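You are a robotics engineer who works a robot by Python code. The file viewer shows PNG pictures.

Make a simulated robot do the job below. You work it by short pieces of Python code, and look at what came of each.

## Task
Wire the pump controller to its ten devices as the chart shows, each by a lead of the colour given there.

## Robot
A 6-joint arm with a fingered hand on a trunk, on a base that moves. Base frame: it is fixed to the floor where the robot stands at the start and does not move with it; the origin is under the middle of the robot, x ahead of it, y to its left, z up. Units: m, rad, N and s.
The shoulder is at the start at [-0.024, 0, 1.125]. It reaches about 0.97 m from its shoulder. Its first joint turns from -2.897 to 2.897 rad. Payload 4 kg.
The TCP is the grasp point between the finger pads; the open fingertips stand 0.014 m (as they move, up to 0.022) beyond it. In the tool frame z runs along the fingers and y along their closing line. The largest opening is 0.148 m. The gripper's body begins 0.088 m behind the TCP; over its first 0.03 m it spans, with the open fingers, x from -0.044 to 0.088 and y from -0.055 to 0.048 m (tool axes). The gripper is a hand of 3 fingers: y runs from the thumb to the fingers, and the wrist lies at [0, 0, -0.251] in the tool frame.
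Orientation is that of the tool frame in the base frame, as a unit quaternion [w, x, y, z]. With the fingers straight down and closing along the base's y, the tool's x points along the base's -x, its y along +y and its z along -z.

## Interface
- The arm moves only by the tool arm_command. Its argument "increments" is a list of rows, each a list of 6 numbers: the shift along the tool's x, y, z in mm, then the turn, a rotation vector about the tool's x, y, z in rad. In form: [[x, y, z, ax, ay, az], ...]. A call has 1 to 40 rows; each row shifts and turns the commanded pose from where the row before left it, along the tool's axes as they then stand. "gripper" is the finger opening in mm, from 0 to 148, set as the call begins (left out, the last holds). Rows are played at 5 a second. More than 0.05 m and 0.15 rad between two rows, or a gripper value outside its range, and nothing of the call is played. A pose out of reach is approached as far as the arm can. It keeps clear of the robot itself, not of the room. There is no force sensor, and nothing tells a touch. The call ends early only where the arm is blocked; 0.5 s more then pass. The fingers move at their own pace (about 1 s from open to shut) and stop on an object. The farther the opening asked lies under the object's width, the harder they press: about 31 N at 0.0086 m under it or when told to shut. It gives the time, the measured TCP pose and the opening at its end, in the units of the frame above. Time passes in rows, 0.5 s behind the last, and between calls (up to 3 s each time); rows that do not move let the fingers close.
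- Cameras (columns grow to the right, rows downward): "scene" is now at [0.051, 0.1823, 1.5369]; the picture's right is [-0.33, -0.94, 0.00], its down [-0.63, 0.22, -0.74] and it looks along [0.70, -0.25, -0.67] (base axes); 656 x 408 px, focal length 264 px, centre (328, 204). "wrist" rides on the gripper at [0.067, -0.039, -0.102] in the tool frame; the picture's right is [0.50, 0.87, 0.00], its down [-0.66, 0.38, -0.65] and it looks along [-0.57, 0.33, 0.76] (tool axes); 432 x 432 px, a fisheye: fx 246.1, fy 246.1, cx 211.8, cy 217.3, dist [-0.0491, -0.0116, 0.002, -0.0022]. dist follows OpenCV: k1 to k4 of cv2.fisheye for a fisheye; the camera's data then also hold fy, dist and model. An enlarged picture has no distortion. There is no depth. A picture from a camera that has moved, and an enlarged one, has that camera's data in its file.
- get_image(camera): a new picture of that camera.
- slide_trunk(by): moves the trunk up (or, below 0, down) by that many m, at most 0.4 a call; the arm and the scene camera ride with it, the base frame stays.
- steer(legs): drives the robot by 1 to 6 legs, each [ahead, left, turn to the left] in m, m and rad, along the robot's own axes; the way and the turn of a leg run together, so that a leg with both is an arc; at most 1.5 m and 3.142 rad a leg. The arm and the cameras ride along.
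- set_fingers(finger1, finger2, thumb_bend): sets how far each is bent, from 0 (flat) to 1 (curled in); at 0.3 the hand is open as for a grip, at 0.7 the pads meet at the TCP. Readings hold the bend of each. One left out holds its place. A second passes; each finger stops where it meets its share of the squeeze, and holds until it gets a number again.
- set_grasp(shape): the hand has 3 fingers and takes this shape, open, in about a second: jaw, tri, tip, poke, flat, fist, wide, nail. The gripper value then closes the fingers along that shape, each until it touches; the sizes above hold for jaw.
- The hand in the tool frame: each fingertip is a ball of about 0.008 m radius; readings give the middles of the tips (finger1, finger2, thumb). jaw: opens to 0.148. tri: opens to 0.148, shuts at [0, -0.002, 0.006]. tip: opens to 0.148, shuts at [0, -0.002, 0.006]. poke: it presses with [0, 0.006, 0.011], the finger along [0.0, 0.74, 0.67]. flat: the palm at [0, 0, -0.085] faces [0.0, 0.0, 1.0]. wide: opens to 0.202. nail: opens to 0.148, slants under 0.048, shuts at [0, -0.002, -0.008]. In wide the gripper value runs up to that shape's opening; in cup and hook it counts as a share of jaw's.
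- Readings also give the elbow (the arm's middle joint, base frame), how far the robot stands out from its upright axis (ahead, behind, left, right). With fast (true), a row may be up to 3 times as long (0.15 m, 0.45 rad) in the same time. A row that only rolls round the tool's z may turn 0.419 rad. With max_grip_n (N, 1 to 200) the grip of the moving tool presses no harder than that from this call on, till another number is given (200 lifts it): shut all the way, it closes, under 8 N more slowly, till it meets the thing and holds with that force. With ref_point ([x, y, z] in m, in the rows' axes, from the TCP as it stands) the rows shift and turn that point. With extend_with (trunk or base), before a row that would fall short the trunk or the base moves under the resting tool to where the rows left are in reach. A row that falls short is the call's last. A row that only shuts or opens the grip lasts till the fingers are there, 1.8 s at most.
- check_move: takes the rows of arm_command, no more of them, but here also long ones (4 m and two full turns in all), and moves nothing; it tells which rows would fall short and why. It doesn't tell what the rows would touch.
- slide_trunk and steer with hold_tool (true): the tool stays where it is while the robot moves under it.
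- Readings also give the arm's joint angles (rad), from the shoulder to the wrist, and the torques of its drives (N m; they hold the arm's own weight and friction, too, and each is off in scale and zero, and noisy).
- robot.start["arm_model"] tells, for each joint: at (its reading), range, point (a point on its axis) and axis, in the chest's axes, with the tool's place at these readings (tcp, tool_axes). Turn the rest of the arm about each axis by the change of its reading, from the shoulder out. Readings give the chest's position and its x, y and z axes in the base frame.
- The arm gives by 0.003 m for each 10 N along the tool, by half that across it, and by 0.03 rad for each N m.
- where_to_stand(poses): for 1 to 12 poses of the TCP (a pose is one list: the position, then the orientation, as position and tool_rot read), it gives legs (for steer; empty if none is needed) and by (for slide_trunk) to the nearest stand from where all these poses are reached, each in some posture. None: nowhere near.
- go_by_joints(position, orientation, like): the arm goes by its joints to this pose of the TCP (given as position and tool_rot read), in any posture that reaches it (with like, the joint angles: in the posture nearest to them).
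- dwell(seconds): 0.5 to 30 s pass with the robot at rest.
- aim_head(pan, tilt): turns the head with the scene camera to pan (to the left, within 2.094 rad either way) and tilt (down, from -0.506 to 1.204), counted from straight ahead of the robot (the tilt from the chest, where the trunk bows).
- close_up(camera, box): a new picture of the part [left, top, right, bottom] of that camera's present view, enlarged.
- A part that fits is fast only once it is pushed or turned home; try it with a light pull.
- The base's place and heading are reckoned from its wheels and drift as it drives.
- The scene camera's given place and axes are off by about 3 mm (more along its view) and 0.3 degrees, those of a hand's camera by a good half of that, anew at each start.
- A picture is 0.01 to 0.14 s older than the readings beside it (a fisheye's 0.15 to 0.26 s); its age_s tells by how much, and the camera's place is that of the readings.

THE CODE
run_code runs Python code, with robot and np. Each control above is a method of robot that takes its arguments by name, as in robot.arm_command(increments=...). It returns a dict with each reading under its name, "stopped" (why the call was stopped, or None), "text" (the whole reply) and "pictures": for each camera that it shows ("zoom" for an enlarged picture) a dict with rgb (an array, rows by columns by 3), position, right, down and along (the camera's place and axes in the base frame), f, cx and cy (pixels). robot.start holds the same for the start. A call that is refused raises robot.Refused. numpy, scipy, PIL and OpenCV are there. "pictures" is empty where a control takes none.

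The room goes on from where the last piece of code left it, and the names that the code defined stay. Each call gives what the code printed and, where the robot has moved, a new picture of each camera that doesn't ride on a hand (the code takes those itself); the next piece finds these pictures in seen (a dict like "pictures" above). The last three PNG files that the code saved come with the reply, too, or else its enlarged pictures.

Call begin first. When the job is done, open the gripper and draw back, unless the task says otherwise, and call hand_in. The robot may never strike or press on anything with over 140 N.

Request:
begin()

```text
The code runs in /workdir/runs/start0.
time_s: 0.0
position: [0.3407, -0.0621, 1.3509]
tool_rot: [0.001, 0.001, 1.0, 0.0]
finger_gap: 0.1479
shape: jaw
bend: [0.3, 0.3, 0.3]
fingertips: [[0.0707, 0.0415, 0.006], [-0.0712, 0.0406, 0.0062], [-0.0002, -0.0816, 0.0054]]
joint angles: [0.204, -0.134, 0.0, 1.388, 0.026, 1.756, -1.768]
joint torques: [0.2, -8.75, 0.15, -7.17, 0.03, -0.02, 0.07]
elbow: [0.0157, 0.0023, 1.5003]
trunk travel left (down, up): [-0.275, 0.042]
robot x, y, heading: [0.0031, -0.0015, 0.002]
stands out: [0.423, 0.278, 0.357, 0.26]
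chest position: [-0.0536, 0.0, 1.1289]
chest axes: [[0.9912, 0.0, -0.1322], [0.0, 1.0, 0.0], [0.1322, 0.0, 0.9912]]
head pan, tilt: [-0.339, 0.737]
at 0 s; pictures: scene
```

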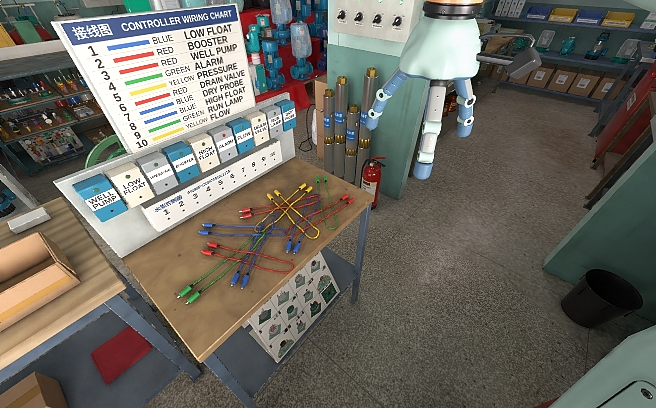

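```python
print(robot.start.keys())
print(robot.start['arm_model'])
print(robot.start['text'])
from PIL import Image
def save(p,name):
    Image.fromarray(p['rgb']).save(name)
r=robot.close_up(camera='scene',box=[40,0,280,160]); save(r['pictures']['zoom'],'a.png')
print({k:v for k,v in r['pictures']['zoom'].items() if k!='rgb'}, r['pictures']['zoom']['rgb'].shape)
r=robot.close_up(camera='scene',box=[50,90,310,260]); save(r['pictures']['zoom'],'b.png')
r=robot.close_up(camera='scene',box=[160,160,380,320]); save(r['pictures']['zoom'],'c.png')
```

```text
dict_keys(['stopped', 'text', 'time_s', 'position', 'tool_rot', 'finger_gap', 'shape', 'bend', 'fingertips', 'joint angles', 'joint torques', 'elbow', 'trunk travel left (down, up)', 'robot x, y, heading', 'stands out', 'chest position', 'chest axes', 'head pan, tilt', 'pictures', 'arm_model'])
{'at': [0.20473, -0.13387, 0.0, 1.38823, 0.02688, 1.75563, -1.76767], 'range': [[-2.86234, 2.86234], [-1.46608, 2.05949], [0.0, 0.0], [0.03491, 2.56563], [-2.86234, 2.86234], [-2.00713, 2.00713], [-3.00197, 3.00197]], 'point': [[0.03, 0.0, -0.1675], [0.03, 0.0, 0.0], [0.0153, 0.003, 0.1113], [0.018, 0.0025, 0.3761], [0.1093, -0.0165, 0.4467], [0.328, -0.0619, 0.5198], [0.3374, -0.0619, 0.4504]], 'axis': [[0.0, 0.0, -1.0], [0.2034, 0.9791, 0.0], [0.0, 0.0, 0.0], [0.2034, 0.9791, 0.0], [0.9305, -0.1933, 0.3111], [0.1951, 0.9804, 0.0256], [0.1336, -0.0007, -0.991]], 'slides': [False, False, False, False, False, False, False], 'tcp': [0.3615, -0.0621, 0.2713], 'tool_axes': [[-0.991, 0.0011, -0.1336], [0.0012, 1.0, -0.0006], [0.1336, -0.0007, -0.991]]}
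time_s: 0.0
position: [0.3407, -0.0621, 1.3509]
tool_rot: [0.001, 0.001, 1.0, 0.0]
finger_gap: 0.1479
shape: jaw
bend: [0.3, 0.3, 0.3]
fingertips: [[0.0707, 0.0415, 0.006], [-0.0712, 0.0406, 0.0062], [-0.0002, -0.0816, 0.0054]]
joint angles: [0.204, -0.134, 0.0, 1.388, 0.026, 1.756, -1.768]
joint torques: [0.2, -8.75, 0.15, -7.17, 0.03, -0.02, 0.07]
elbow: [0.0157, 0.0023, 1.5003]
trunk travel left (down, up): [-0.275, 0.042]
robot x, y, heading: [0.0031, -0.0015, 0.002]
stands out: [0.423, 0.278, 0.357, 0.26]
chest position: [-0.0536, 0.0, 1.1289]
chest axes: [[0.9912, 0.0, -0.1322], [0.0, 1.0, 0.0], [0.1322, 0.0, 0.9912]]
head pan, tilt: [-0.339, 0.737]
{'position': array([0.051 , 0.1823, 1.5369]), 'right': array([-0.3315, -0.9435,  0.    ]), 'down': array([-0.6343,  0.2229, -0.7403]), 'along': array([ 0.6984, -0.2454, -0.6723]), 'f': 673.4, 'cx': 756.4, 'cy': 520.2, 'age_s': 0.039} (408, 656, 3)
at 0 s; pictures: a.png, b.png, c.png
```

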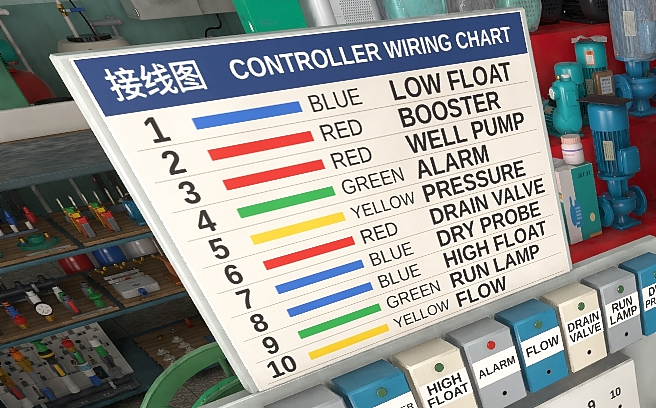

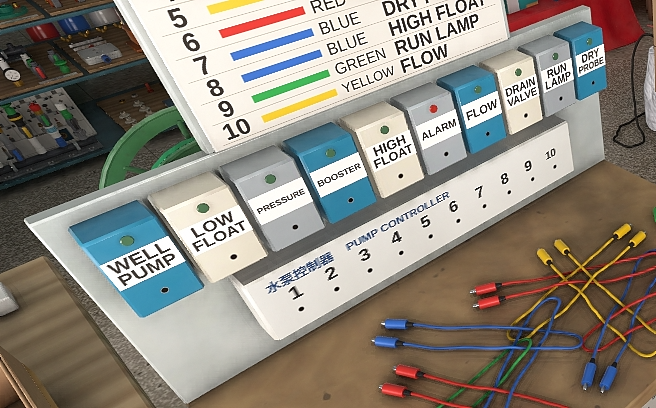

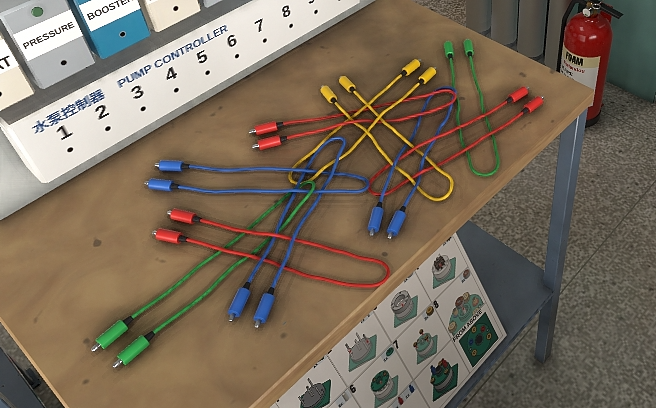

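```python
import cv2, json
from scipy.spatial.transform import Rotation as Rot
np.set_printoptions(precision=4,suppress=True,linewidth=160)
def ray(p,u,v):
    if 'dist' in p and p.get('dist') is not None:
        K=np.array([[p['f'],0,p['cx']],[0,p.get('fy',p['f']),p['cy']],[0,0,1.]])
        xy=cv2.fisheye.undistortPoints(np.array([[[u,v]]],float),K,np.array(p['dist'],float))[0,0]
    else:
        xy=[(u-p['cx'])/p['f'],(v-p['cy'])/p['f']]
    d=np.array(p['along'])+xy[0]*np.array(p['right'])+xy[1]*np.array(p['down'])
    return np.array(p['position']),d/np.linalg.norm(d)
def onz(p,u,v,z):
    o,d=ray(p,u,v); return o+d*(z-o[2])/d[2]
s0=robot.start['pictures']['scene']
print({k:v for k,v in s0.items() if k!='rgb'})
for uv in [(200,362),(374,197),(122,259),(295,157)]:
    print(uv,[onz(s0,*uv,z) for z in (0.75,0.85)])
print('leg',onz(s0,354,303,0))
r=robot.aim_head(pan=0.2,tilt=0.75)
print(r['text'])
r=robot.get_image(camera='wrist'); save(r['pictures']['wrist'],'w.png')
print({k:v for k,v in r['pictures']['wrist'].items() if k!='rgb'})
```

```text
{'position': array([0.051 , 0.1823, 1.5369]), 'right': array([-0.3315, -0.9435,  0.    ]), 'down': array([-0.6343,  0.2229, -0.7403]), 'along': array([ 0.6984, -0.2454, -0.6723]), 'f': 264.1, 'cx': 328.0, 'cy': 204.0, 'age_s': 0.039}
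(200, 362) [array([0.3894, 0.4259, 0.75  ]), array([0.3464, 0.3949, 0.85  ])]
(374, 197) [array([ 0.8437, -0.3188,  0.75  ]), array([ 0.7429, -0.2551,  0.85  ])]
(122, 259) [array([0.8364, 0.6935, 0.75  ]), array([0.7366, 0.6286, 0.85  ])]
(295, 157) [array([ 1.2923, -0.0611,  0.75  ]), array([ 1.1346, -0.0301,  0.85  ])]
leg [ 0.7435 -0.2299  0.    ]
time_s: 1.4
position: [0.3408, -0.0621, 1.3509]
tool_rot: [0.001, 0.001, 1.0, 0.0]
finger_gap: 0.1479
shape: jaw
bend: [0.3, 0.3, 0.3]
fingertips: [[0.0707, 0.0415, 0.006], [-0.0712, 0.0406, 0.0062], [-0.0002, -0.0816, 0.0054]]
joint angles: [0.204, -0.134, 0.0, 1.388, 0.026, 1.756, -1.768]
joint torques: [0.32, -8.7, -0.12, -6.95, 0.11, 0.0, 0.06]
elbow: [0.0157, 0.0023, 1.5003]
trunk travel left (down, up): [-0.275, 0.042]
robot x, y, heading: [0.0031, -0.0015, 0.002]
stands out: [0.423, 0.278, 0.34, 0.26]
chest position: [-0.0536, 0.0, 1.1289]
chest axes: [[0.9912, 0.0, -0.1322], [0.0, 1.0, 0.0], [0.1322, 0.0, 0.9912]]
head pan, tilt: [0.201, 0.752]
{'position': array([ 0.2729, -0.1015,  1.4528]), 'right': array([-0.4993,  0.8664, -0.0008]), 'down': array([0.6545, 0.3778, 0.655 ]), 'along': array([ 0.5678,  0.3265, -0.7557]), 'f': 246.1, 'cx': 211.8, 'cy': 217.3, 'fy': 246.1, 'dist': array([-0.0491, -0.0116,  0.002 , -0.0022]), 'model': 'fisheye', 'age_s': 0.205}
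at 1 s; pictures: scene, w.png
```

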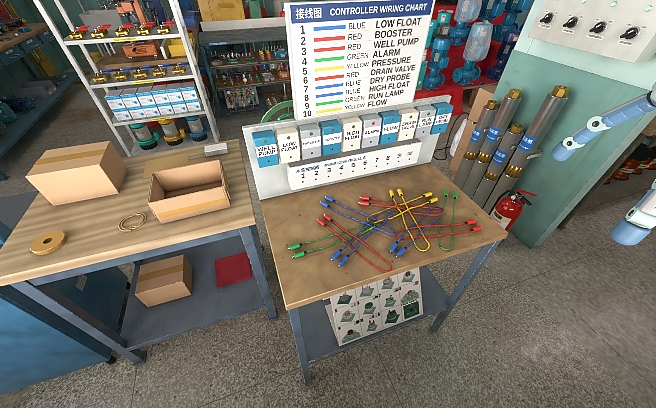

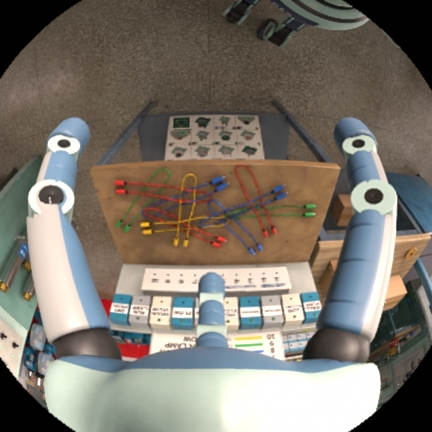

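```python
def tri(rays):
    A=np.zeros((3,3));b=np.zeros(3)
    for o,d in rays:
        M=np.eye(3)-np.outer(d,d);A+=M;b+=M@o
    x=np.linalg.solve(A,b)
    res=[np.linalg.norm(np.cross(x-o,d)) for o,d in rays]
    return x,np.array(res)
w=r['pictures']['wrist']; s1=seen['scene']
for a,b in [((287,309),(339,166)),((507,235),(92,167)),((259,198),(310,261)),((431,163),(122,262))]:
    print(tri([ray(s1,*a),ray(w,*b)]))
z1=robot.close_up(camera='scene',box=[235,90,465,220])['pictures']['zoom']; save(z1,'a.png')
z2=robot.close_up(camera='wrist',box=[85,130,345,390])['pictures']['zoom']; save(z2,'b.png')
print({k:v for k,v in z2.items() if k!='rgb'}, z2['rgb'].shape)
z3=robot.close_up(camera='scene',box=[275,165,495,290])['pictures']['zoom']; save(z3,'c.png')
```

```text
(array([0.3516, 0.4002, 0.8413]), array([0.0002, 0.0002]))
(array([ 0.7485, -0.2596,  0.837 ]), array([0.0053, 0.0053]))
(array([0.7286, 0.6301, 0.8629]), array([0.0071, 0.0071]))
(array([ 1.1595, -0.0396,  0.8302]), array([0.0027, 0.0027]))
{'position': array([ 0.2729, -0.1015,  1.4528]), 'right': array([-0.4993,  0.8664, -0.0008]), 'down': array([0.6545, 0.3778, 0.655 ]), 'along': array([ 0.5678,  0.3265, -0.7557]), 'f': 270.4, 'cx': 208.1, 'cy': 128.7, 'age_s': 0.205} (432, 432, 3)
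at 1 s; pictures: a.png, b.png, c.png
```

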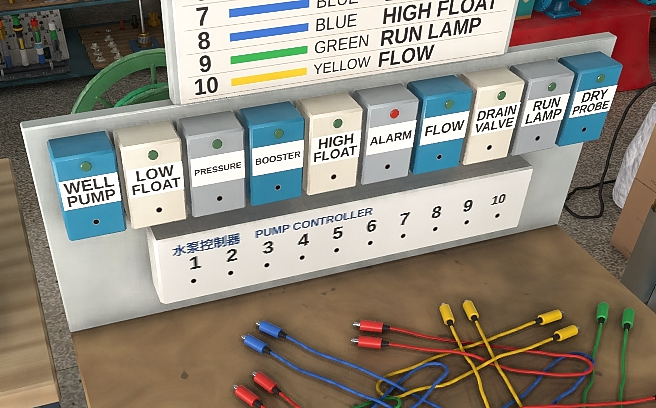

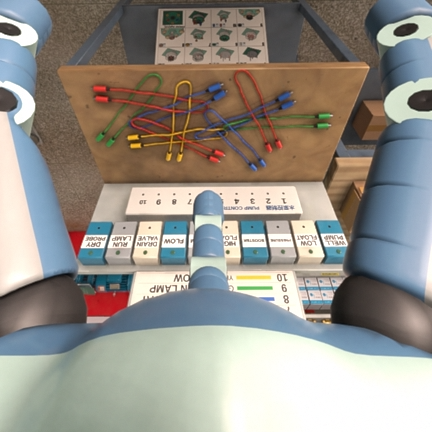

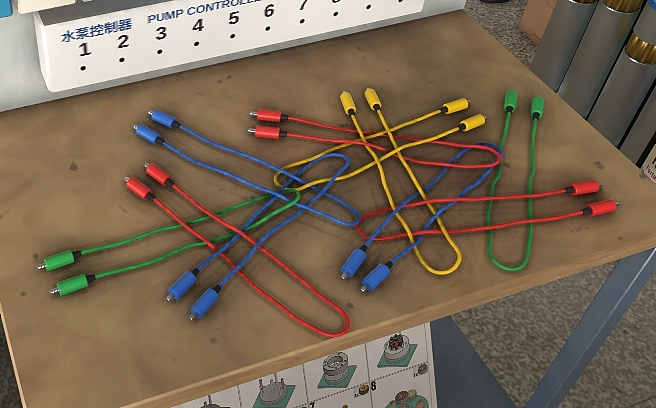

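```python
import time,datetime
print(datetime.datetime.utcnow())
Z6=[0,0,0,0,0,0]
for sh in ['jaw','tri','tip','nail']:
    robot.set_grasp(shape=sh)
    for g in [60,40,30,20,14,0]:
        r=robot.arm_command(increments=[Z6]*3,gripper=g)
        print(sh,g,r['finger_gap'],r['bend'],r['fingertips'])
print(r['text'])
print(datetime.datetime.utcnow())
r=robot.aim_head(pan=-0.65,tilt=0.35)
```

```text
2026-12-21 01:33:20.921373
jaw 60 0.0589 [0.54, 0.54, 0.54] [[0.0326, 0.0173, 0.0055], [-0.0329, 0.0175, 0.0055], [0.0, -0.0378, 0.0062]]
jaw 40 0.0407 [0.6, 0.6, 0.59] [[0.0237, 0.0141, 0.006], [-0.0246, 0.0142, 0.0058], [-0.0001, -0.0291, 0.0062]]
jaw 30 0.0264 [0.69, 0.69, 0.63] [[0.012, 0.0078, 0.0017], [-0.0123, 0.0064, 0.0022], [-0.0004, -0.0157, 0.0031]]
jaw 20 0.0188 [0.65, 0.65, 0.65] [[0.0152, 0.0087, 0.0058], [-0.0153, 0.0084, 0.0059], [0.0003, -0.0172, 0.0065]]
jaw 14 0.0133 [0.68, 0.68, 0.66] [[0.0106, 0.0058, 0.0053], [-0.011, 0.0059, 0.0054], [-0.0003, -0.0142, 0.0047]]
jaw 0 0.0 [0.71, 0.71, 0.7] [[0.0048, 0.0028, 0.0055], [-0.0049, 0.0032, 0.0059], [0.0, -0.0048, 0.005]]
tri 60 0.0598 [0.54, 0.54, 0.54] [[0.0329, 0.0189, 0.0056], [-0.0329, 0.0186, 0.0057], [0.0003, -0.0383, 0.0059]]
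tri 40 0.039 [0.59, 0.59, 0.59] [[0.0249, 0.0136, 0.0059], [-0.0244, 0.0135, 0.0056], [0.0004, -0.0278, 0.0065]]
tri 30 0.0314 [0.62, 0.62, 0.61] [[0.0198, 0.0109, 0.005], [-0.02, 0.0115, 0.0045], [0.0002, -0.0232, 0.0062]]
tri 20 0.0197 [0.66, 0.66, 0.65] [[0.0146, 0.0088, 0.005], [-0.0137, 0.008, 0.005], [0.0, -0.0161, 0.0048]]
tri 14 0.0135 [0.68, 0.68, 0.66] [[0.0109, 0.006, 0.0051], [-0.01, 0.0066, 0.0049], [-0.0002, -0.0141, 0.0053]]
tri 0 0.0 [0.71, 0.71, 0.7] [[0.0051, 0.0047, 0.0061], [-0.0048, 0.0042, 0.0062], [0.0002, -0.0056, 0.006]]
tip 60 0.0593 [0.54, 0.54, 0.54] [[0.0331, 0.019, 0.0065], [-0.0332, 0.0194, 0.0062], [-0.0001, -0.0376, 0.0058]]
tip 40 0.0396 [0.59, 0.59, 0.6] [[0.0239, 0.0137, 0.0057], [-0.0239, 0.014, 0.0059], [0.0, -0.0276, 0.0065]]
tip 30 0.0295 [0.62, 0.62, 0.62] [[0.0192, 0.0107, 0.0059], [-0.0182, 0.011, 0.0059], [0.0001, -0.0218, 0.006]]
tip 20 0.0201 [0.65, 0.65, 0.65] [[0.0144, 0.009, 0.0063], [-0.0149, 0.0087, 0.0055], [0.0001, -0.0177, 0.0061]]
tip 14 0.0124 [0.67, 0.67, 0.67] [[0.0119, 0.0066, 0.0056], [-0.0134, 0.0075, 0.0053], [0.0, -0.0147, 0.006]]
tip 0 0.0 [0.71, 0.71, 0.7] [[0.005, 0.0029, 0.0063], [-0.0047, 0.0034, 0.0052], [0.0002, -0.0051, 0.0063]]
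nail 60 0.0604 [0.56, 0.56, 0.46] [[0.0327, 0.0182, -0.0008], [-0.0316, 0.0181, -0.001], [0.0004, -0.0369, -0.0012]]
nail 40 0.0402 [0.63, 0.63, 0.52] [[0.0246, 0.0145, -0.008], [-0.0244, 0.0141, -0.0078], [0.0004, -0.0279, -0.0075]]
nail 30 0.0283 [0.67, 0.67, 0.55] [[0.02, 0.0113, -0.0074], [-0.0197, 0.0104, -0.008], [-0.0003, -0.023, -0.0077]]
nail 20 0.0196 [0.7, 0.7, 0.58] [[0.0164, 0.0094, -0.0072], [-0.0159, 0.0089, -0.0088], [0.0004, -0.0171, -0.0078]]
nail 14 0.014 [0.72, 0.72, 0.6] [[0.0129, 0.008, -0.0088], [-0.0124, 0.0081, -0.0093], [0.0009, -0.0136, -0.0077]]
nail 0 0.0 [0.75, 0.75, 0.84] [[0.0053, 0.0044, -0.0091], [-0.0048, 0.0041, -0.0091], [-0.0008, -0.0047, -0.009]]
time_s: 39.7
position: [0.3408, -0.0621, 1.3509]
tool_rot: [0.001, 0.001, 1.0, 0.0]
finger_gap: 0.0
shape: nail
bend: [0.75, 0.75, 0.84]
fingertips: [[0.0053, 0.0044, -0.0091], [-0.0048, 0.0041, -0.0091], [-0.0008, -0.0047, -0.009]]
joint angles: [0.204, -0.134, 0.0, 1.388, 0.026, 1.756, -1.768]
joint torques: [0.29, -8.68, 0.11, -6.98, 0.06, -0.01, 0.08]
elbow: [0.0157, 0.0023, 1.5003]
joints allow a turn about the tool's z of: [4.712, -1.222]
trunk travel left (down, up): [-0.275, 0.042]
robot x, y, heading: [0.0031, -0.0015, 0.002]
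stands out: [0.398, 0.278, 0.34, 0.26]
chest position: [-0.0536, 0.0, 1.1289]
chest axes: [[0.9912, 0.0, -0.1322], [0.0, 1.0, 0.0], [0.1322, 0.0, 0.9912]]
head pan, tilt: [0.201, 0.752]
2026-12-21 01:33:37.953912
at 41 s; pictures: scene
```

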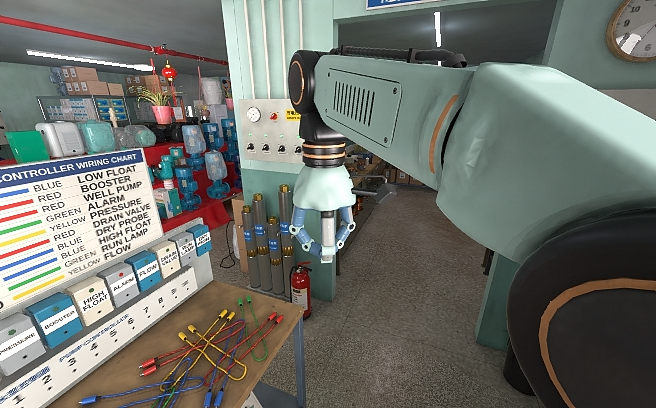

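```python
z=robot.close_up(camera='scene',box=[240,155,420,270])['pictures']['zoom']; save(z,'a.png')
robot.set_grasp(shape='jaw')
r=robot.arm_command(increments=[Z6]*3,gripper=18)
z=robot.close_up(camera='scene',box=[240,160,420,275])['pictures']['zoom']; save(z,'b.png')
w=robot.get_image(camera='wrist')['pictures']['wrist']; save(w,'w.png')
r=robot.aim_head(pan=0.0,tilt=1.2)
```

```text
at 47 s; pictures: scene, a.png, b.png, w.png
```

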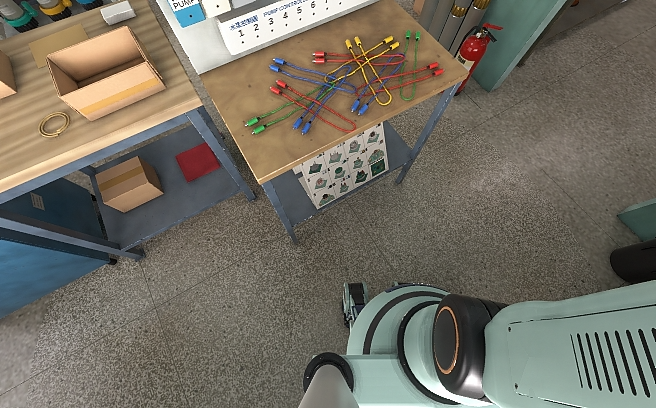

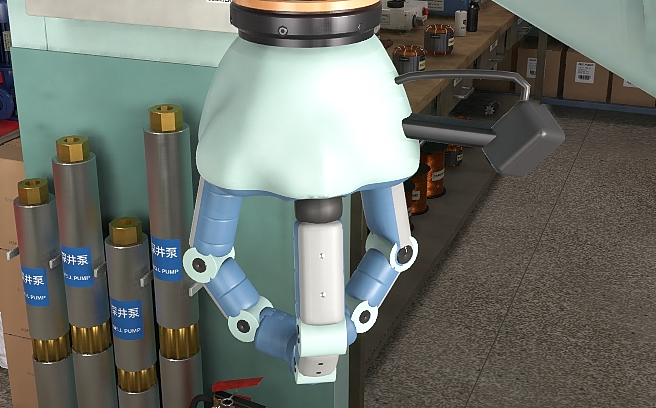

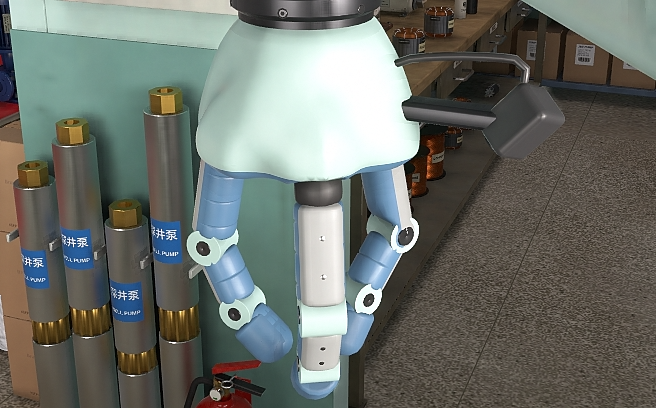

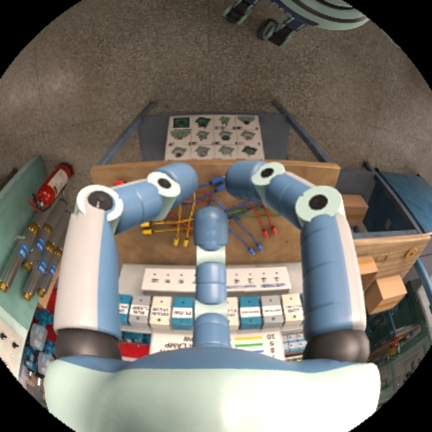

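```python
r=robot.arm_command(increments=[Z6]*3,gripper=148)
r=robot.steer(legs=[[0,0,0.541],[0.117,-0.223,0]])
print(r['text'])
r=robot.aim_head(pan=-0.2,tilt=0.85)
w=robot.get_image(camera='wrist')['pictures']['wrist']; save(w,'w.png')
```

```text
time_s: 53.0
position: [0.5386, -0.0125, 1.3514]
tool_rot: [0.0, -0.266, 0.964, 0.0]
finger_gap: 0.1472
shape: jaw
bend: [0.3, 0.3, 0.3]
fingertips: [[0.0708, 0.0413, 0.0057], [-0.0707, 0.0417, 0.0058], [0.0001, -0.0822, 0.0054]]
joint angles: [0.204, -0.134, 0.0, 1.388, 0.026, 1.756, -1.768]
joint torques: [0.39, -8.53, 0.27, -6.85, 0.13, 0.03, 0.04]
elbow: [0.2264, -0.1272, 1.4993]
trunk travel left (down, up): [-0.275, 0.042]
robot x, y, heading: [0.2155, -0.132, 0.536]
stands out: [0.423, 0.278, 0.334, 0.26]
chest position: [0.169, -0.1629, 1.1293]
chest axes: [[0.8506, 0.5088, -0.1324], [-0.5133, 0.8582, 0.0004], [0.1139, 0.0677, 0.9912]]
head pan, tilt: [-0.002, 1.199]
at 54 s; pictures: scene, w.png
```

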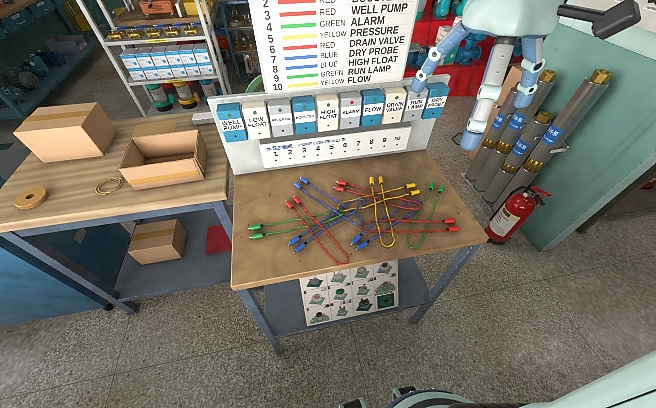

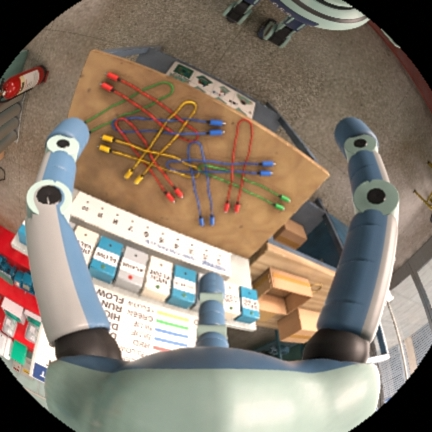

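```python
AM=robot.start['arm_model']
HEAD=0.541
RW=Rot.from_euler('z',HEAD).as_matrix(); OW=np.array([0.2155,-0.132,0.0])
def toW(p): return (np.asarray(p,float)-OW)@RW
def toB(p): return np.asarray(p,float)@RW.T+OW
def q2R(q): return Rot.from_quat([q[1],q[2],q[3],q[0]]).as_matrix()
def R2q(R):
    q=Rot.from_matrix(R).as_quat(); return [float(q[3]),float(q[0]),float(q[1]),float(q[2])]
ST={}
def upd(r):
    if 'position' in r:
        ST['r']=r; ST['p']=toW(r['position']); ST['R']=RW.T@q2R(r['tool_rot']); ST['q']=np.array(r['joint angles'])
    if r.get('stopped'): print('STOPPED:',r['stopped'])
    return r
def camW(p):
    c=dict(p); c['position']=toW(p['position'])
    M=np.array([p['right'],p['down'],p['along']],float).T
    U,_,Vt=np.linalg.svd(M); M=RW.T@(U@Vt)
    c['right'],c['down'],c['along']=M[:,0],M[:,1],M[:,2]
    return c
def proj(c,P):
    P=np.atleast_2d(P)-c['position']
    x,y,z=P@c['right'],P@c['down'],P@c['along']
    if c.get('dist') is not None:
        rr=np.hypot(x,y); th=np.arctan2(rr,z); k=c['dist']
        td=th*(1+k[0]*th**2+k[1]*th**4+k[2]*th**6+k[3]*th**8)
        s=td/np.maximum(rr,1e-9)
        return np.c_[c['cx']+c['f']*x*s,c['cy']+c['fy']*y*s]
    return np.c_[c['cx']+c['f']*x/z,c['cy']+c['f']*y/z]
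def img(cam): return camW(robot.get_image(camera=cam)['pictures'][cam])
def zoom(cam,box): return camW(robot.close_up(camera=cam,box=[float(b) for b in box])['pictures']['zoom'])
def fk_chest(q):
    T=np.eye(4); pts=[]
    for i in range(7):
        ax=np.array(AM['axis'][i]); pt=np.array(AM['point'][i])
        pts.append(T[:3,:3]@pt+T[:3,3])
        if np.linalg.norm(ax)<.5: continue
        R=Rot.from_rotvec(ax/np.linalg.norm(ax)*(q[i]-AM['at'][i])).as_matrix()
        A=np.eye(4);A[:3,:3]=R;A[:3,3]=pt-R@pt
        T=T@A
    return T[:3,:3]@np.array(AM['tcp'])+T[:3,3], T[:3,:3]@np.array(AM['tool_axes']).T, np.array(pts)
def chest():
    r=ST['r']; return toW(r['chest position']), RW.T@np.array(r['chest axes']).T
def fk(q,ch=None):
    cp,cR=ch or chest(); p,R,pts=fk_chest(q); return cR@p+cp,cR@R,pts@cR.T+cp
upd(r)
print(ST['p'],ST['R'],fk(ST['q']),chest())
s=img('scene')
za=zoom('scene',[205,75,335,180]); save(za,'a.png')
zb=zoom('scene',[325,70,455,175]); save(zb,'b.png')
zc=zoom('scene',[240,160,470,275]); save(zc,'c.png')
```

```text
[ 0.3383 -0.0636  1.3515] [[-1.      0.0025  0.    ]
 [ 0.0025  1.      0.    ]
 [ 0.      0.     -1.    ]] (array([ 0.3381, -0.0652,  1.3505]), array([[-1.    ,  0.0022,  0.0012],
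       [ 0.0022,  1.    , -0.0015],
       [-0.0012, -0.0015, -0.9999]]), array([[-0.0483, -0.0024,  0.9593],
       [-0.0262, -0.0024,  1.1253],
       [-0.026 ,  0.0006,  1.2376],
       [ 0.0116,  0.    ,  1.4997],
       [ 0.1114, -0.0191,  1.5577],
       [ 0.3378, -0.0648,  1.6013],
       [ 0.338 , -0.0648,  1.5313]])) (array([-0.0559, -0.0024,  1.1293]), array([[ 0.9912,  0.002 ,  0.1323],
       [-0.002 ,  1.    , -0.0002],
       [-0.1322,  0.    ,  0.9912]]))
at 54 s; pictures: a.png, b.png, c.png
```

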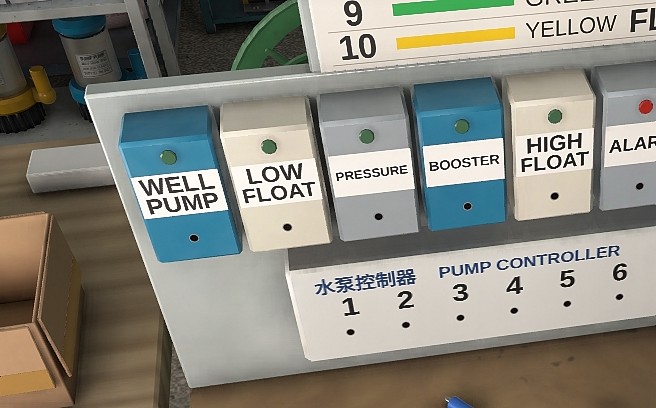

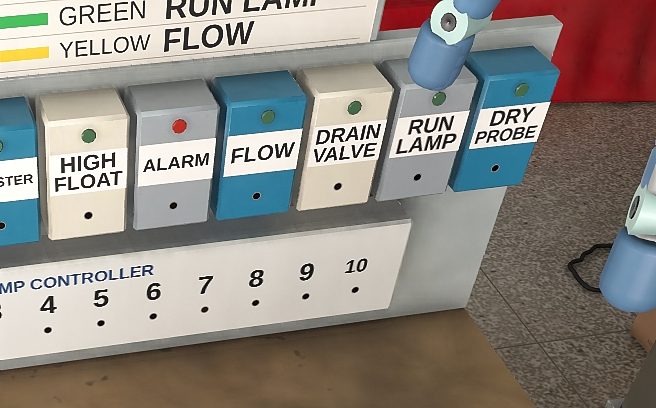

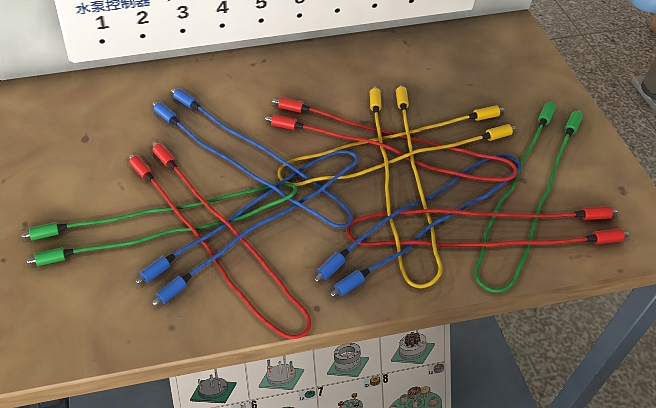

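```python
UF={1:np.array([np.cos(np.pi/6),.5,0]),2:np.array([-np.cos(np.pi/6),.5,0]),3:np.array([0,-1.,0])}
EZ=np.array([0,0,1.])
def ori(psi,th,k=1,roll=0):
    psi,th=np.radians(psi),np.radians(th)
    a=np.array([np.cos(psi),np.sin(psi),0])
    z=np.sin(th)*a-np.cos(th)*EZ; u=np.cos(th)*a+np.sin(th)*EZ
    A=np.c_[u,np.cross(z,u),z]; B=np.c_[UF[k],np.cross(EZ,UF[k]),EZ]
    return Rot.from_rotvec(a*np.radians(roll)).as_matrix()@A@B.T
IDX=[0,1,3,4,5,6]; RNG=np.array(AM['range'])
def ik(p,R,q0,ch=None,it=60):
    q=np.array(q0,float); ch=ch or chest()
    for _ in range(it):
        pp,RR,_p=fk(q,ch)
        e=np.r_[p-pp,0.3*Rot.from_matrix(R@RR.T).as_rotvec()]
        if np.linalg.norm(e)<2e-5: break
        J=np.zeros((6,6))
        for j,i in enumerate(IDX):
            q2=q.copy();q2[i]+=1e-5; p2,R2,_p=fk(q2,ch)
            J[:,j]=np.r_[p2-pp,0.3*Rot.from_matrix(R2@RR.T).as_rotvec()]/1e-5
        dq=np.linalg.solve(J.T@J+1e-5*np.eye(6),J.T@e)
        dq*=min(1,0.3/np.abs(dq).max())
        q[IDX]+=dq
    return q,np.linalg.norm(e)
def interp(p0,R0,p1,R1,step=0.03,astep=0.12,rv=None):
    if rv is None: rv=Rot.from_matrix(R0.T@R1).as_rotvec()
    n=int(max(1,np.ceil(np.linalg.norm(p1-p0)/step-1e-6),np.ceil(np.linalg.norm(rv)/astep-1e-6)))
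    return [(p0+(p1-p0)*i/n,R0@Rot.from_rotvec(rv*i/n).as_matrix()) for i in range(1,n+1)]
def rows_of(p0,R0,path):
    rows=[]
    for p,R in path:
        rows.append([float(v) for v in np.r_[R0.T@(p-p0)*1000,Rot.from_matrix(R0.T@R).as_rotvec()]]); p0,R0=p,R
    return rows
def simpath(path,q0=None,verbose=False):
    q=ST['q'] if q0 is None else q0; out=[];ok=True
    for p,R in path:
        q2,e=ik(p,R,q)
        if e>1e-3 or (q2[IDX]<RNG[IDX,0]+.02).any() or (q2[IDX]>RNG[IDX,1]-.02).any() or np.abs(q2-q).max()>0.9: ok=False
        q=q2; out.append(q)
        if verbose: print(p,q,round(e,4))
    return ok,np.array(out)
CMD={'p':ST['p'].copy(),'R':ST['R'].copy()}
def play(path,**kw):
    r=None
    for i in range(0,len(path),40):
        seg=path[i:i+40]
        r=upd(robot.arm_command(increments=rows_of(CMD['p'],CMD['R'],seg),**kw))
        CMD['p'],CMD['R']=seg[-1][0].copy(),seg[-1][1].copy()
        if r.get('stopped'):
            CMD['p'],CMD['R']=ST['p'].copy(),ST['R'].copy(); print(r['text']); break
    return r
def err():
    return (ST['p']-CMD['p'])*1000, np.degrees(Rot.from_matrix(ST['R']@CMD['R'].T).as_rotvec())
def goto(p=None,R=None,step=0.03,astep=0.12,check=True,**kw):
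    p=CMD['p'] if p is None else np.array(p,float); R=CMD['R'] if R is None else R
    path=interp(CMD['p'],CMD['R'],p,R,step,astep)
    if check:
        ok,qs=simpath(path)
        if not ok: print(qs); raise RuntimeError('path not ok')
    return play(path,**kw)
print(tri([ray(camW(z1),96,221),ray(za,194,238)]),tri([ray(camW(z1),194,280),ray(za,350,331)]),tri([ray(camW(z1),496,216),ray(zb,355,290)]),tri([ray(camW(z1),583,130),ray(zb,495,168)]))
ok,qs=simpath(interp(ST['p'],ST['R'],np.array([0.5,0,1.2]),ori(0,0))+interp(np.array([0.5,0,1.2]),ori(0,0),np.array([0.65,0,1.05]),ori(0,55)))
print(ok,qs[::3],qs[-1])
for P in [(0.78,0,0.9),(0.78,0.2,0.9),(0.78,-0.2,0.9),(0.78,0.33,1.0),(0.78,-0.33,1.0),(0.78,0,1.0),(0.55,0,0.85)]:
    print(P,ik(np.array(P),ori(0,55),qs[-1]))
```

```text
(array([0.7897, 0.3318, 1.0511]), array([0.0011, 0.0011])) (array([0.7869, 0.2246, 0.9403]), array([0.0007, 0.0007])) (array([ 0.7969, -0.226 ,  0.9313]), array([0.0003, 0.0003])) (array([ 0.7945, -0.3327,  1.048 ]), array([0., 0.]))
True [[ 0.1855 -0.1198  0.      1.3895  0.0247  1.7413 -1.6311]
 [ 0.1464 -0.0779  0.      1.402   0.0194  1.6862 -1.2376]
 [ 0.1124 -0.0314  0.      1.4063  0.0148  1.6347 -0.8485]
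 [ 0.0825  0.0195  0.      1.4026  0.0109  1.5871 -0.463 ]
 [ 0.0562  0.0744  0.      1.3907  0.0074  1.5439 -0.0806]
 [ 0.0327  0.1329  0.      1.3706  0.0043  1.5054  0.2992]
 [ 0.0118  0.1948  0.      1.342   0.0015  1.472   0.6767]
 [-0.007   0.2602  0.      1.3046 -0.001   1.4441  1.0523]
 [-0.0072  0.1988  0.      1.6065 -0.0037  0.8435  1.0541]
 [-0.0072  0.2551  0.      1.8422 -0.0215  0.1917  1.0715]] [-0.0071  0.383   0.      1.9206  0.0183 -0.2548  1.0316]
(0.78, 0, 0.9) (array([-0.0058,  0.9187,  0.    ,  1.3688,  0.0147, -0.2386,  1.0344]), np.float64(1.7315571337378768e-07))
(0.78, 0.2, 0.9) (array([-0.3242,  1.0033,  0.    ,  1.1902,  1.1753, -0.3097,  0.0418]), np.float64(1.986635905925448e-07))
(0.78, -0.2, 0.9) (array([ 0.3132,  0.9991,  0.    ,  1.1983, -1.1526, -0.3059,  2.0327]), np.float64(2.953339973076613e-07))
(0.78, 0.33, 1.0) (array([-0.513 ,  1.0177,  0.    ,  0.8557,  2.0182, -0.5026, -0.7722]), np.float64(1.2584723674912756e-06))
(0.78, -0.33, 1.0) (array([ 0.5026,  1.0078,  0.    ,  0.8745, -2.0064, -0.4932,  2.8549]), np.float64(1.5394668295820335e-06))
(0.78, 0, 1.0) (array([-0.0059,  0.7407,  0.    ,  1.395 ,  0.0414, -0.0869,  1.0076]), np.float64(1.951279703754375e-06))
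(0.55, 0, 0.85) (array([-0.0079,  0.7414,  0.    ,  2.2061,  0.0068, -0.8987,  1.0455]), np.float64(2.573652105272061e-06))
at 54 s; pictures: none, as the robot has not moved
```

```python
r=goto([0.5,0,1.2],ori(0,0))
print(err(),ST['q'])
r=goto([0.6,0.0,1.05],ori(0,25))
print(err(),ST['q'],r['trunk travel left (down, up)'],chest()[0])
w=img('wrist'); save(w,'w.png')
```

```text
(array([ 2.301 , -2.1952, -0.4   ]), array([-0.1155, -0.1135, -0.2285])) [-0.005  0.262  0.     1.306 -0.003  1.438  1.054]
(array([ 2.1834,  0.5594, -0.8   ]), array([-0.0772,  0.1716, -0.1128])) [-0.007  0.37   0.     1.651 -0.01   0.555  1.061] [-0.275, 0.042] [-0.0559 -0.0024  1.1293]
at 61 s; pictures: scene, w.png
```

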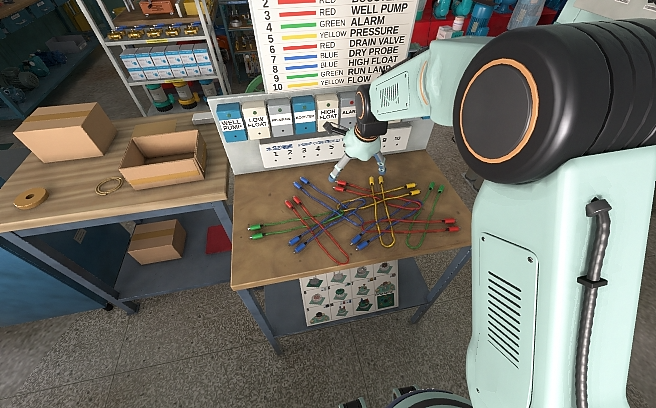

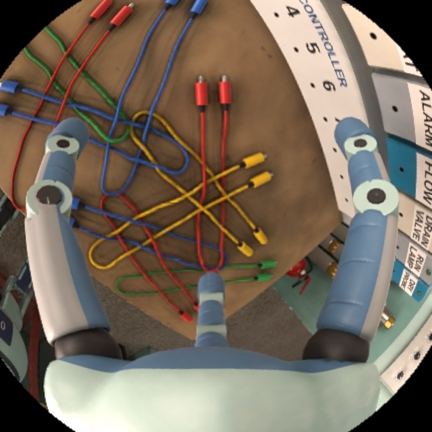

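```python
w1=zoom('wrist',[70,70,240,240]); save(w1,'a.png')
w2=zoom('wrist',[120,160,290,330]); save(w2,'b.png')
w3=zoom('wrist',[175,55,255,135]); save(w3,'c.png')
r=upd(robot.slide_trunk(by=-0.2,hold_tool=True)); print(r['text'])
print(err(),chest())
for P in [(0.76,0,0.935),(0.76,0.225,0.935),(0.76,-0.225,0.935),(0.76,0.33,1.05),(0.76,-0.33,1.05),(0.76,0,1.05),(0.55,0,0.85),(0.65,0,0.85)]:
    print(P,ik(np.array(P),ori(0,50),ST['q']))
```

```text
time_s: 64.4
position: [0.7321, 0.178, 1.0515]
tool_rot: [0.0, 0.842, 0.495, 0.216]
finger_gap: 0.1472
shape: jaw
bend: [0.3, 0.3, 0.3]
fingertips: [[0.0708, 0.0413, 0.0057], [-0.0707, 0.0417, 0.0058], [0.0001, -0.0822, 0.0054]]
joint angles: [-0.009, 0.164, 0.0, 1.218, -0.007, 1.098, 1.056]
joint torques: [0.21, -16.96, 0.08, -7.46, 0.1, -0.5, 0.1]
elbow: [0.3457, -0.0543, 1.2547]
trunk travel left (down, up): [-0.075, 0.242]
robot x, y, heading: [0.2156, -0.1321, 0.536]
stands out: [0.691, 0.316, 0.348, 0.26]
chest position: [0.1677, -0.1629, 0.9286]
chest axes: [[0.836, 0.5, -0.2263], [-0.5133, 0.8582, 0.0], [0.1942, 0.1161, 0.9741]]
head pan, tilt: [-0.202, 0.852]
(array([ 2.4744, -0.3154,  1.5   ]), array([-0.19  ,  0.0607, -0.1378])) (array([-0.0569, -0.0019,  0.9286]), array([[ 0.9741,  0.002 ,  0.2263],
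       [-0.0019,  1.    , -0.0005],
       [-0.2263,  0.    ,  0.9741]]))
(0.76, 0, 0.935) (array([-0.0056,  0.4385,  0.    ,  1.2943, -0.0115,  0.3077,  1.0594]), np.float64(2.6123406368980498e-08))
(0.76, 0.225, 0.935) (array([-0.3995,  0.5866,  0.    ,  1.054 , -0.7195,  0.5516,  1.8757]), np.float64(2.854069200422146e-06))
(0.76, -0.225, 0.935) (array([0.3892, 0.5811, 0.    , 1.063 , 0.7153, 0.5445, 0.2231]), np.float64(5.3356763808303564e-06))
(0.76, 0.33, 1.05) (array([-0.5749,  0.802 ,  0.    ,  0.3574, -0.5766,  1.0348,  1.6457]), np.float64(0.019124441022021117))
(0.76, -0.33, 1.05) (array([0.5654, 0.7913, 0.    , 0.3757, 0.5748, 1.0258, 0.4473]), np.float64(0.01698199710832108))
(0.76, 0, 1.05) (array([-0.0059,  0.3896,  0.    ,  1.0447, -0.0066,  0.6063,  1.054 ]), np.float64(4.86655329912492e-08))
(0.55, 0, 0.85) (array([-0.0073,  0.0804,  0.    ,  2.1983,  0.021 , -0.2382,  1.0288]), np.float64(6.385583834557046e-07))
(0.65, 0, 0.85) (array([-0.0062,  0.2804,  0.    ,  1.8535,  0.042 , -0.0935,  1.0069]), np.float64(9.706182874816237e-06))
at 64 s; pictures: scene, a.png, b.png, c.png
```

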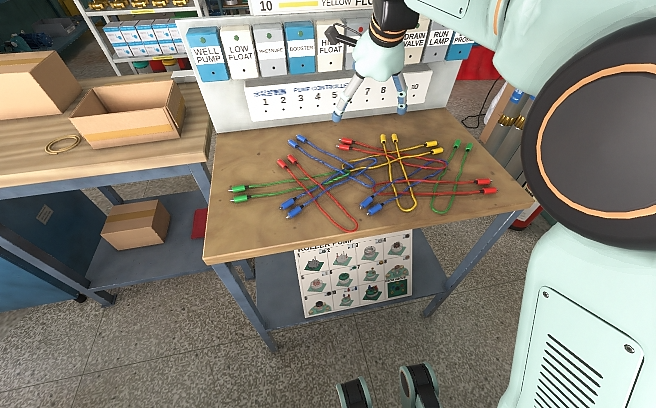

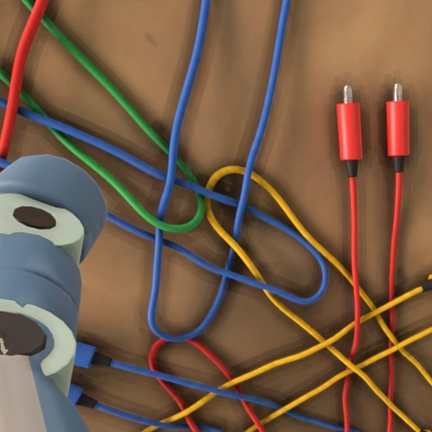

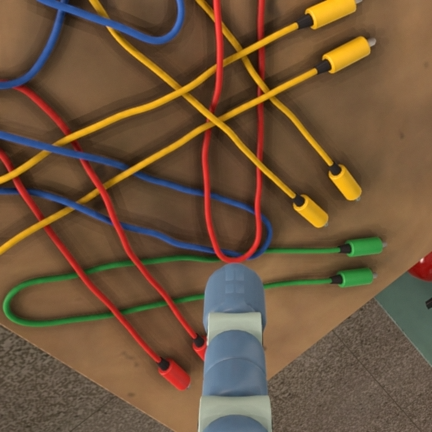

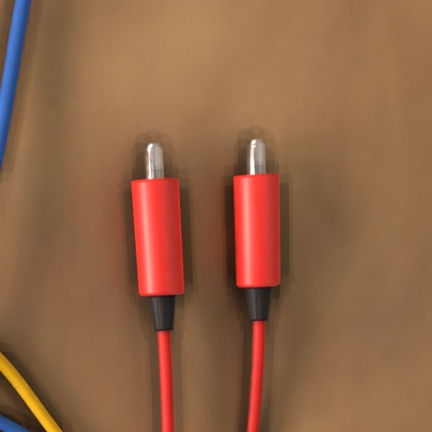

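```python
for uv in [(256,139),(256,174),(258,287),(259,320),(234,230),(280,230),(154,143),(155,180),(161,295)]:
    print(uv,onz(w3,*uv,0.847))
def look(cam,P,half=0.03,minpx=None):
    c=ST.get('cam_'+cam)
    if c is None or ST.get('camt_'+cam)!=ST['r']['time_s']:
        c=img(cam); ST['cam_'+cam]=c; ST['camt_'+cam]=ST['r']['time_s']
    uv=proj(c,P)[0]; d=np.linalg.norm(np.array(P)-c['position'])
    h=half/d*c['f']; H,Wd=c['rgb'].shape[:2]
    if cam=='scene':
        h/=max(0.3,((np.array(P)-c['position'])@c['along']/d)); hx,hy=h*Wd/H,h
    else: hx=hy=h
    u=np.clip(uv[0],hx,Wd-hx); v=np.clip(uv[1],hy,H-hy)
    return zoom(cam,[u-hx,v-hy,u+hx,v+hy])
r=goto([0.70,0.0,0.98],ori(0,50),gripper=50)
print(err(),ST['q'])
w=img('wrist'); save(w,'w.png')
z=look('wrist',[0.79,-0.025,0.935],0.04); save(z,'a.png')
z=look('wrist',[0.79,0.037,1.05],0.04); save(z,'b.png')
```

```text
(256, 139) [0.73   0.0204 0.847 ]
(256, 174) [0.7254 0.0126 0.847 ]
(258, 287) [ 0.7099 -0.0149  0.847 ]
(259, 320) [ 0.7052 -0.0236  0.847 ]
(234, 230) [0.7111 0.0035 0.847 ]
(280, 230) [ 0.7248 -0.005   0.847 ]
(154, 143) [0.7009 0.0364 0.847 ]
(155, 180) [0.6959 0.0284 0.847 ]
(161, 295) [0.6803 0.0015 0.847 ]
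(array([2.819 , 0.8783, 0.1   ]), array([-0.0291, -0.1646, -0.1243])) [-0.01   0.248  0.     1.487 -0.035  0.304  1.087]
at 66 s; pictures: scene, w.png, a.png, b.png
```

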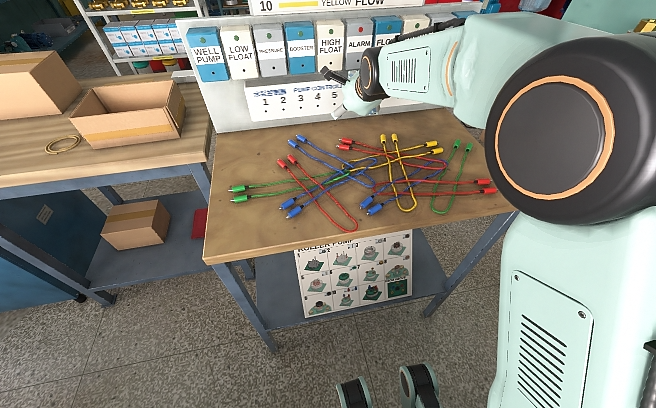

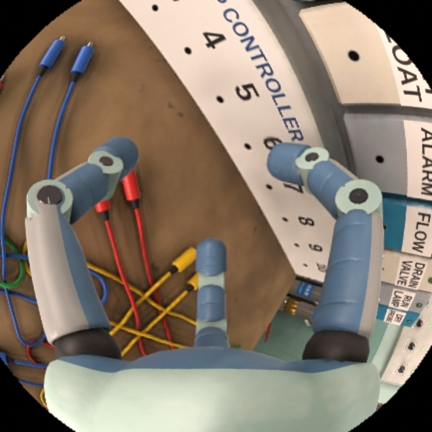

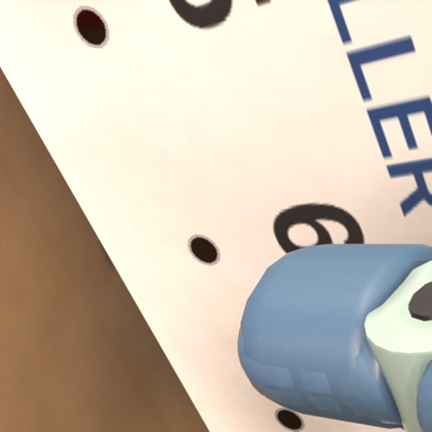

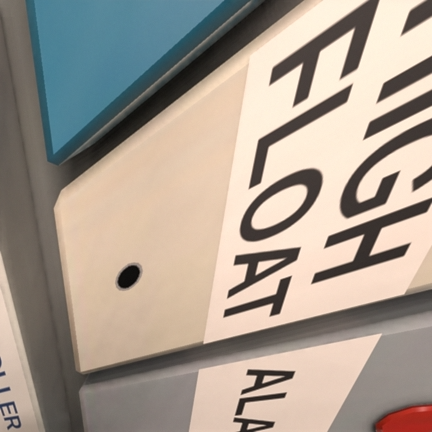

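```python
DEV=['WELL PUMP','LOW FLOAT','PRESSURE','BOOSTER','HIGH FLOAT','ALARM','FLOW','DRAIN VALVE','RUN LAMP','DRY PROBE']
SOCK={i:np.array([0.792,0.225-0.05*(i-1),0.935]) for i in range(1,11)}
SOCK.update({n:np.array([0.792,0.333-0.074*j,1.05]) for j,n in enumerate(DEV)})
def find_hole(z,P,tol=0.012,dia=0.0062):
    g=z['rgb'].max(axis=2).astype(np.uint8)
    t=np.linspace(0,2*np.pi,24,endpoint=False)
    circ=proj(z,P+np.c_[0*t,np.cos(t),np.sin(t)]*dia/2); A=cv2.contourArea(circ.astype(np.float32)); c0=proj(z,P)[0]
    sc=np.linalg.norm(circ-c0,axis=1).max()/(dia/2)
    m=(cv2.GaussianBlur(g,(0,0),0.8)<75).astype(np.uint8)
    cs,_=cv2.findContours(m,cv2.RETR_EXTERNAL,cv2.CHAIN_APPROX_NONE)
    best=None
    for c in cs:
        a=cv2.contourArea(c)
        if len(c)<10 or not .5*A<a<1.9*A: continue
        (x,y),(d1,d2),an=cv2.fitEllipse(c)
        if abs(a/(np.pi*d1*d2/4)-1)>.05 or a/cv2.contourArea(cv2.convexHull(c))<.92: continue
        d=np.hypot(x-c0[0],y-c0[1])/sc
        if d<tol and (best is None or d<best[0]): best=(d,x,y,a/A)
    return best
OBS=[]
def survey(maxd=0.3):
    c=img('wrist'); ST['cam_wrist']=c; ST['camt_wrist']=ST['r']['time_s']; n=[]
    for k,P in SOCK.items():
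        v=P-c['position']; d=np.linalg.norm(v)
        if d>maxd or v@c['along']/d<0.68 or v[0]/d<0.45: continue
        uv=proj(c,P)[0]
        if uv[1]>335 or uv.min()<25 or uv.max()>407: continue
        z=look('wrist',P,0.025); h=find_hole(z,P)
        if h:
            o,dd=ray(z,h[1],h[2]); OBS.append(dict(k=k,o=o,d=dd,p=ST['p'].copy(),R=ST['R'].copy(),q=ST['q'].copy(),t=ST['r']['time_s'],ch=chest())); n.append((k,round(h[0]*1000,1),round(h[3],2)))
    print(ST['p'],err()[0],n)
survey()
t0=time.time()
for P,R in [([0.70,0.10,0.98],ori(0,50)),([0.70,0.2,0.98],ori(0,50)),([0.70,0.29,1.05],ori(10,55)),([0.70,0.16,1.07],ori(20,55)),([0.70,0.03,1.07],ori(20,60)),([0.70,-0.08,1.07],ori(0,60,roll=20)),([0.70,-0.2,1.07],ori(0,55)),([0.70,-0.29,1.05],ori(-5,55)),([0.70,-0.2,0.97],ori(0,50)),([0.70,-0.1,0.97],ori(0,45,roll=30))]:
    goto(P,R,gripper=70); robot.dwell(seconds=0.5); survey()
print(time.time()-t0)
```

```text
[0.7028 0.0009 0.9801] [2.819  0.8783 0.1   ] [(4, np.float64(3.0), 0.88), (5, np.float64(3.4), 0.92), (6, np.float64(3.3), 0.96), (7, np.float64(3.1), 0.97), (8, np.float64(2.9), 0.89), ('ALARM', np.float64(2.9), 0.95), ('FLOW', np.float64(2.6), 0.95), ('DRAIN VALVE', np.float64(2.4), 0.87)]
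[0.7008 0.0994 0.9803] [ 0.7667 -0.5946  0.3   ] [(2, np.float64(2.7), 0.84), (3, np.float64(2.9), 0.92), (4, np.float64(2.8), 0.93), (5, np.float64(2.7), 0.93), (6, np.float64(2.4), 0.78), ('HIGH FLOAT', np.float64(2.4), 0.8)]
[0.7014 0.1996 0.9795] [ 1.4423 -0.4398 -0.5   ] [(1, np.float64(2.2), 0.95), (2, np.float64(2.5), 0.96), (3, np.float64(2.5), 0.95), (4, np.float64(2.4), 0.89), ('PRESSURE', np.float64(1.9), 0.98)]
[0.7023 0.2907 1.0496] [ 2.3184  0.7284 -0.4   ] [(1, np.float64(1.6), 0.83), ('WELL PUMP', np.float64(1.4), 0.98), ('PRESSURE', np.float64(1.6), 0.97), ('BOOSTER', np.float64(1.4), 0.97)]
[0.7011 0.1617 1.07  ] [1.1116 1.7278 0.    ] [(1, np.float64(1.5), 0.88), (2, np.float64(1.6), 0.88), (3, np.float64(1.7), 0.84), ('LOW FLOAT', np.float64(1.4), 0.96), ('PRESSURE', np.float64(1.8), 1.03), ('BOOSTER', np.float64(1.9), 0.96), ('HIGH FLOAT', np.float64(1.6), 0.98)]
[0.7003 0.0298 1.0686] [ 0.349  -0.2228 -1.4   ] [(3, np.float64(1.4), 0.9), (4, np.float64(1.7), 0.9), (5, np.float64(1.9), 0.88), (6, np.float64(1.9), 0.89), ('BOOSTER', np.float64(1.6), 1.01), ('HIGH FLOAT', np.float64(2.0), 1.0), ('ALARM', np.float64(2.0), 0.99), ('FLOW', np.float64(1.8), 1.0)]
[ 0.7013 -0.0794  1.0705] [1.2632 0.6178 0.5   ] [(5, np.float64(2.1), 0.87), (7, np.float64(2.3), 0.9), (8, np.float64(2.3), 0.88), ('HIGH FLOAT', np.float64(1.9), 0.94), ('ALARM', np.float64(2.4), 1.0), ('DRAIN VALVE', np.float64(2.4), 1.01)]
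[ 0.7014 -0.1987  1.0704] [1.434 1.289 0.4  ] [(7, np.float64(1.3), 0.84), (8, np.float64(1.6), 0.92), (9, np.float64(1.9), 0.91), (10, np.float64(2.1), 0.88), ('FLOW', np.float64(1.4), 0.93), ('DRAIN VALVE', np.float64(2.3), 0.97), ('DRY PROBE', np.float64(2.3), 0.94)]
[ 0.7009 -0.2889  1.0509] [0.9015 1.081  0.9   ] [(9, np.float64(1.9), 0.88), (10, np.float64(2.3), 0.92), ('RUN LAMP', np.float64(2.5), 0.97)]
[ 0.7021 -0.1992  0.9697] [ 2.0683  0.7913 -0.3   ] [(8, np.float64(1.9), 0.92), (9, np.float64(2.2), 0.96), (10, np.float64(2.3), 1.0), ('RUN LAMP', np.float64(1.8), 0.96), ('DRY PROBE', np.float64(1.7), 0.89)]
[ 0.7024 -0.0993  0.9704] [2.3664 0.7062 0.4   ] [(5, np.float64(2.7), 0.82), (6, np.float64(3.0), 0.88), (7, np.float64(3.3), 0.91)]
76.42518663406372
at 84 s; pictures: scene, 174_zoom.png, 175_zoom.png, 176_zoom.png
```

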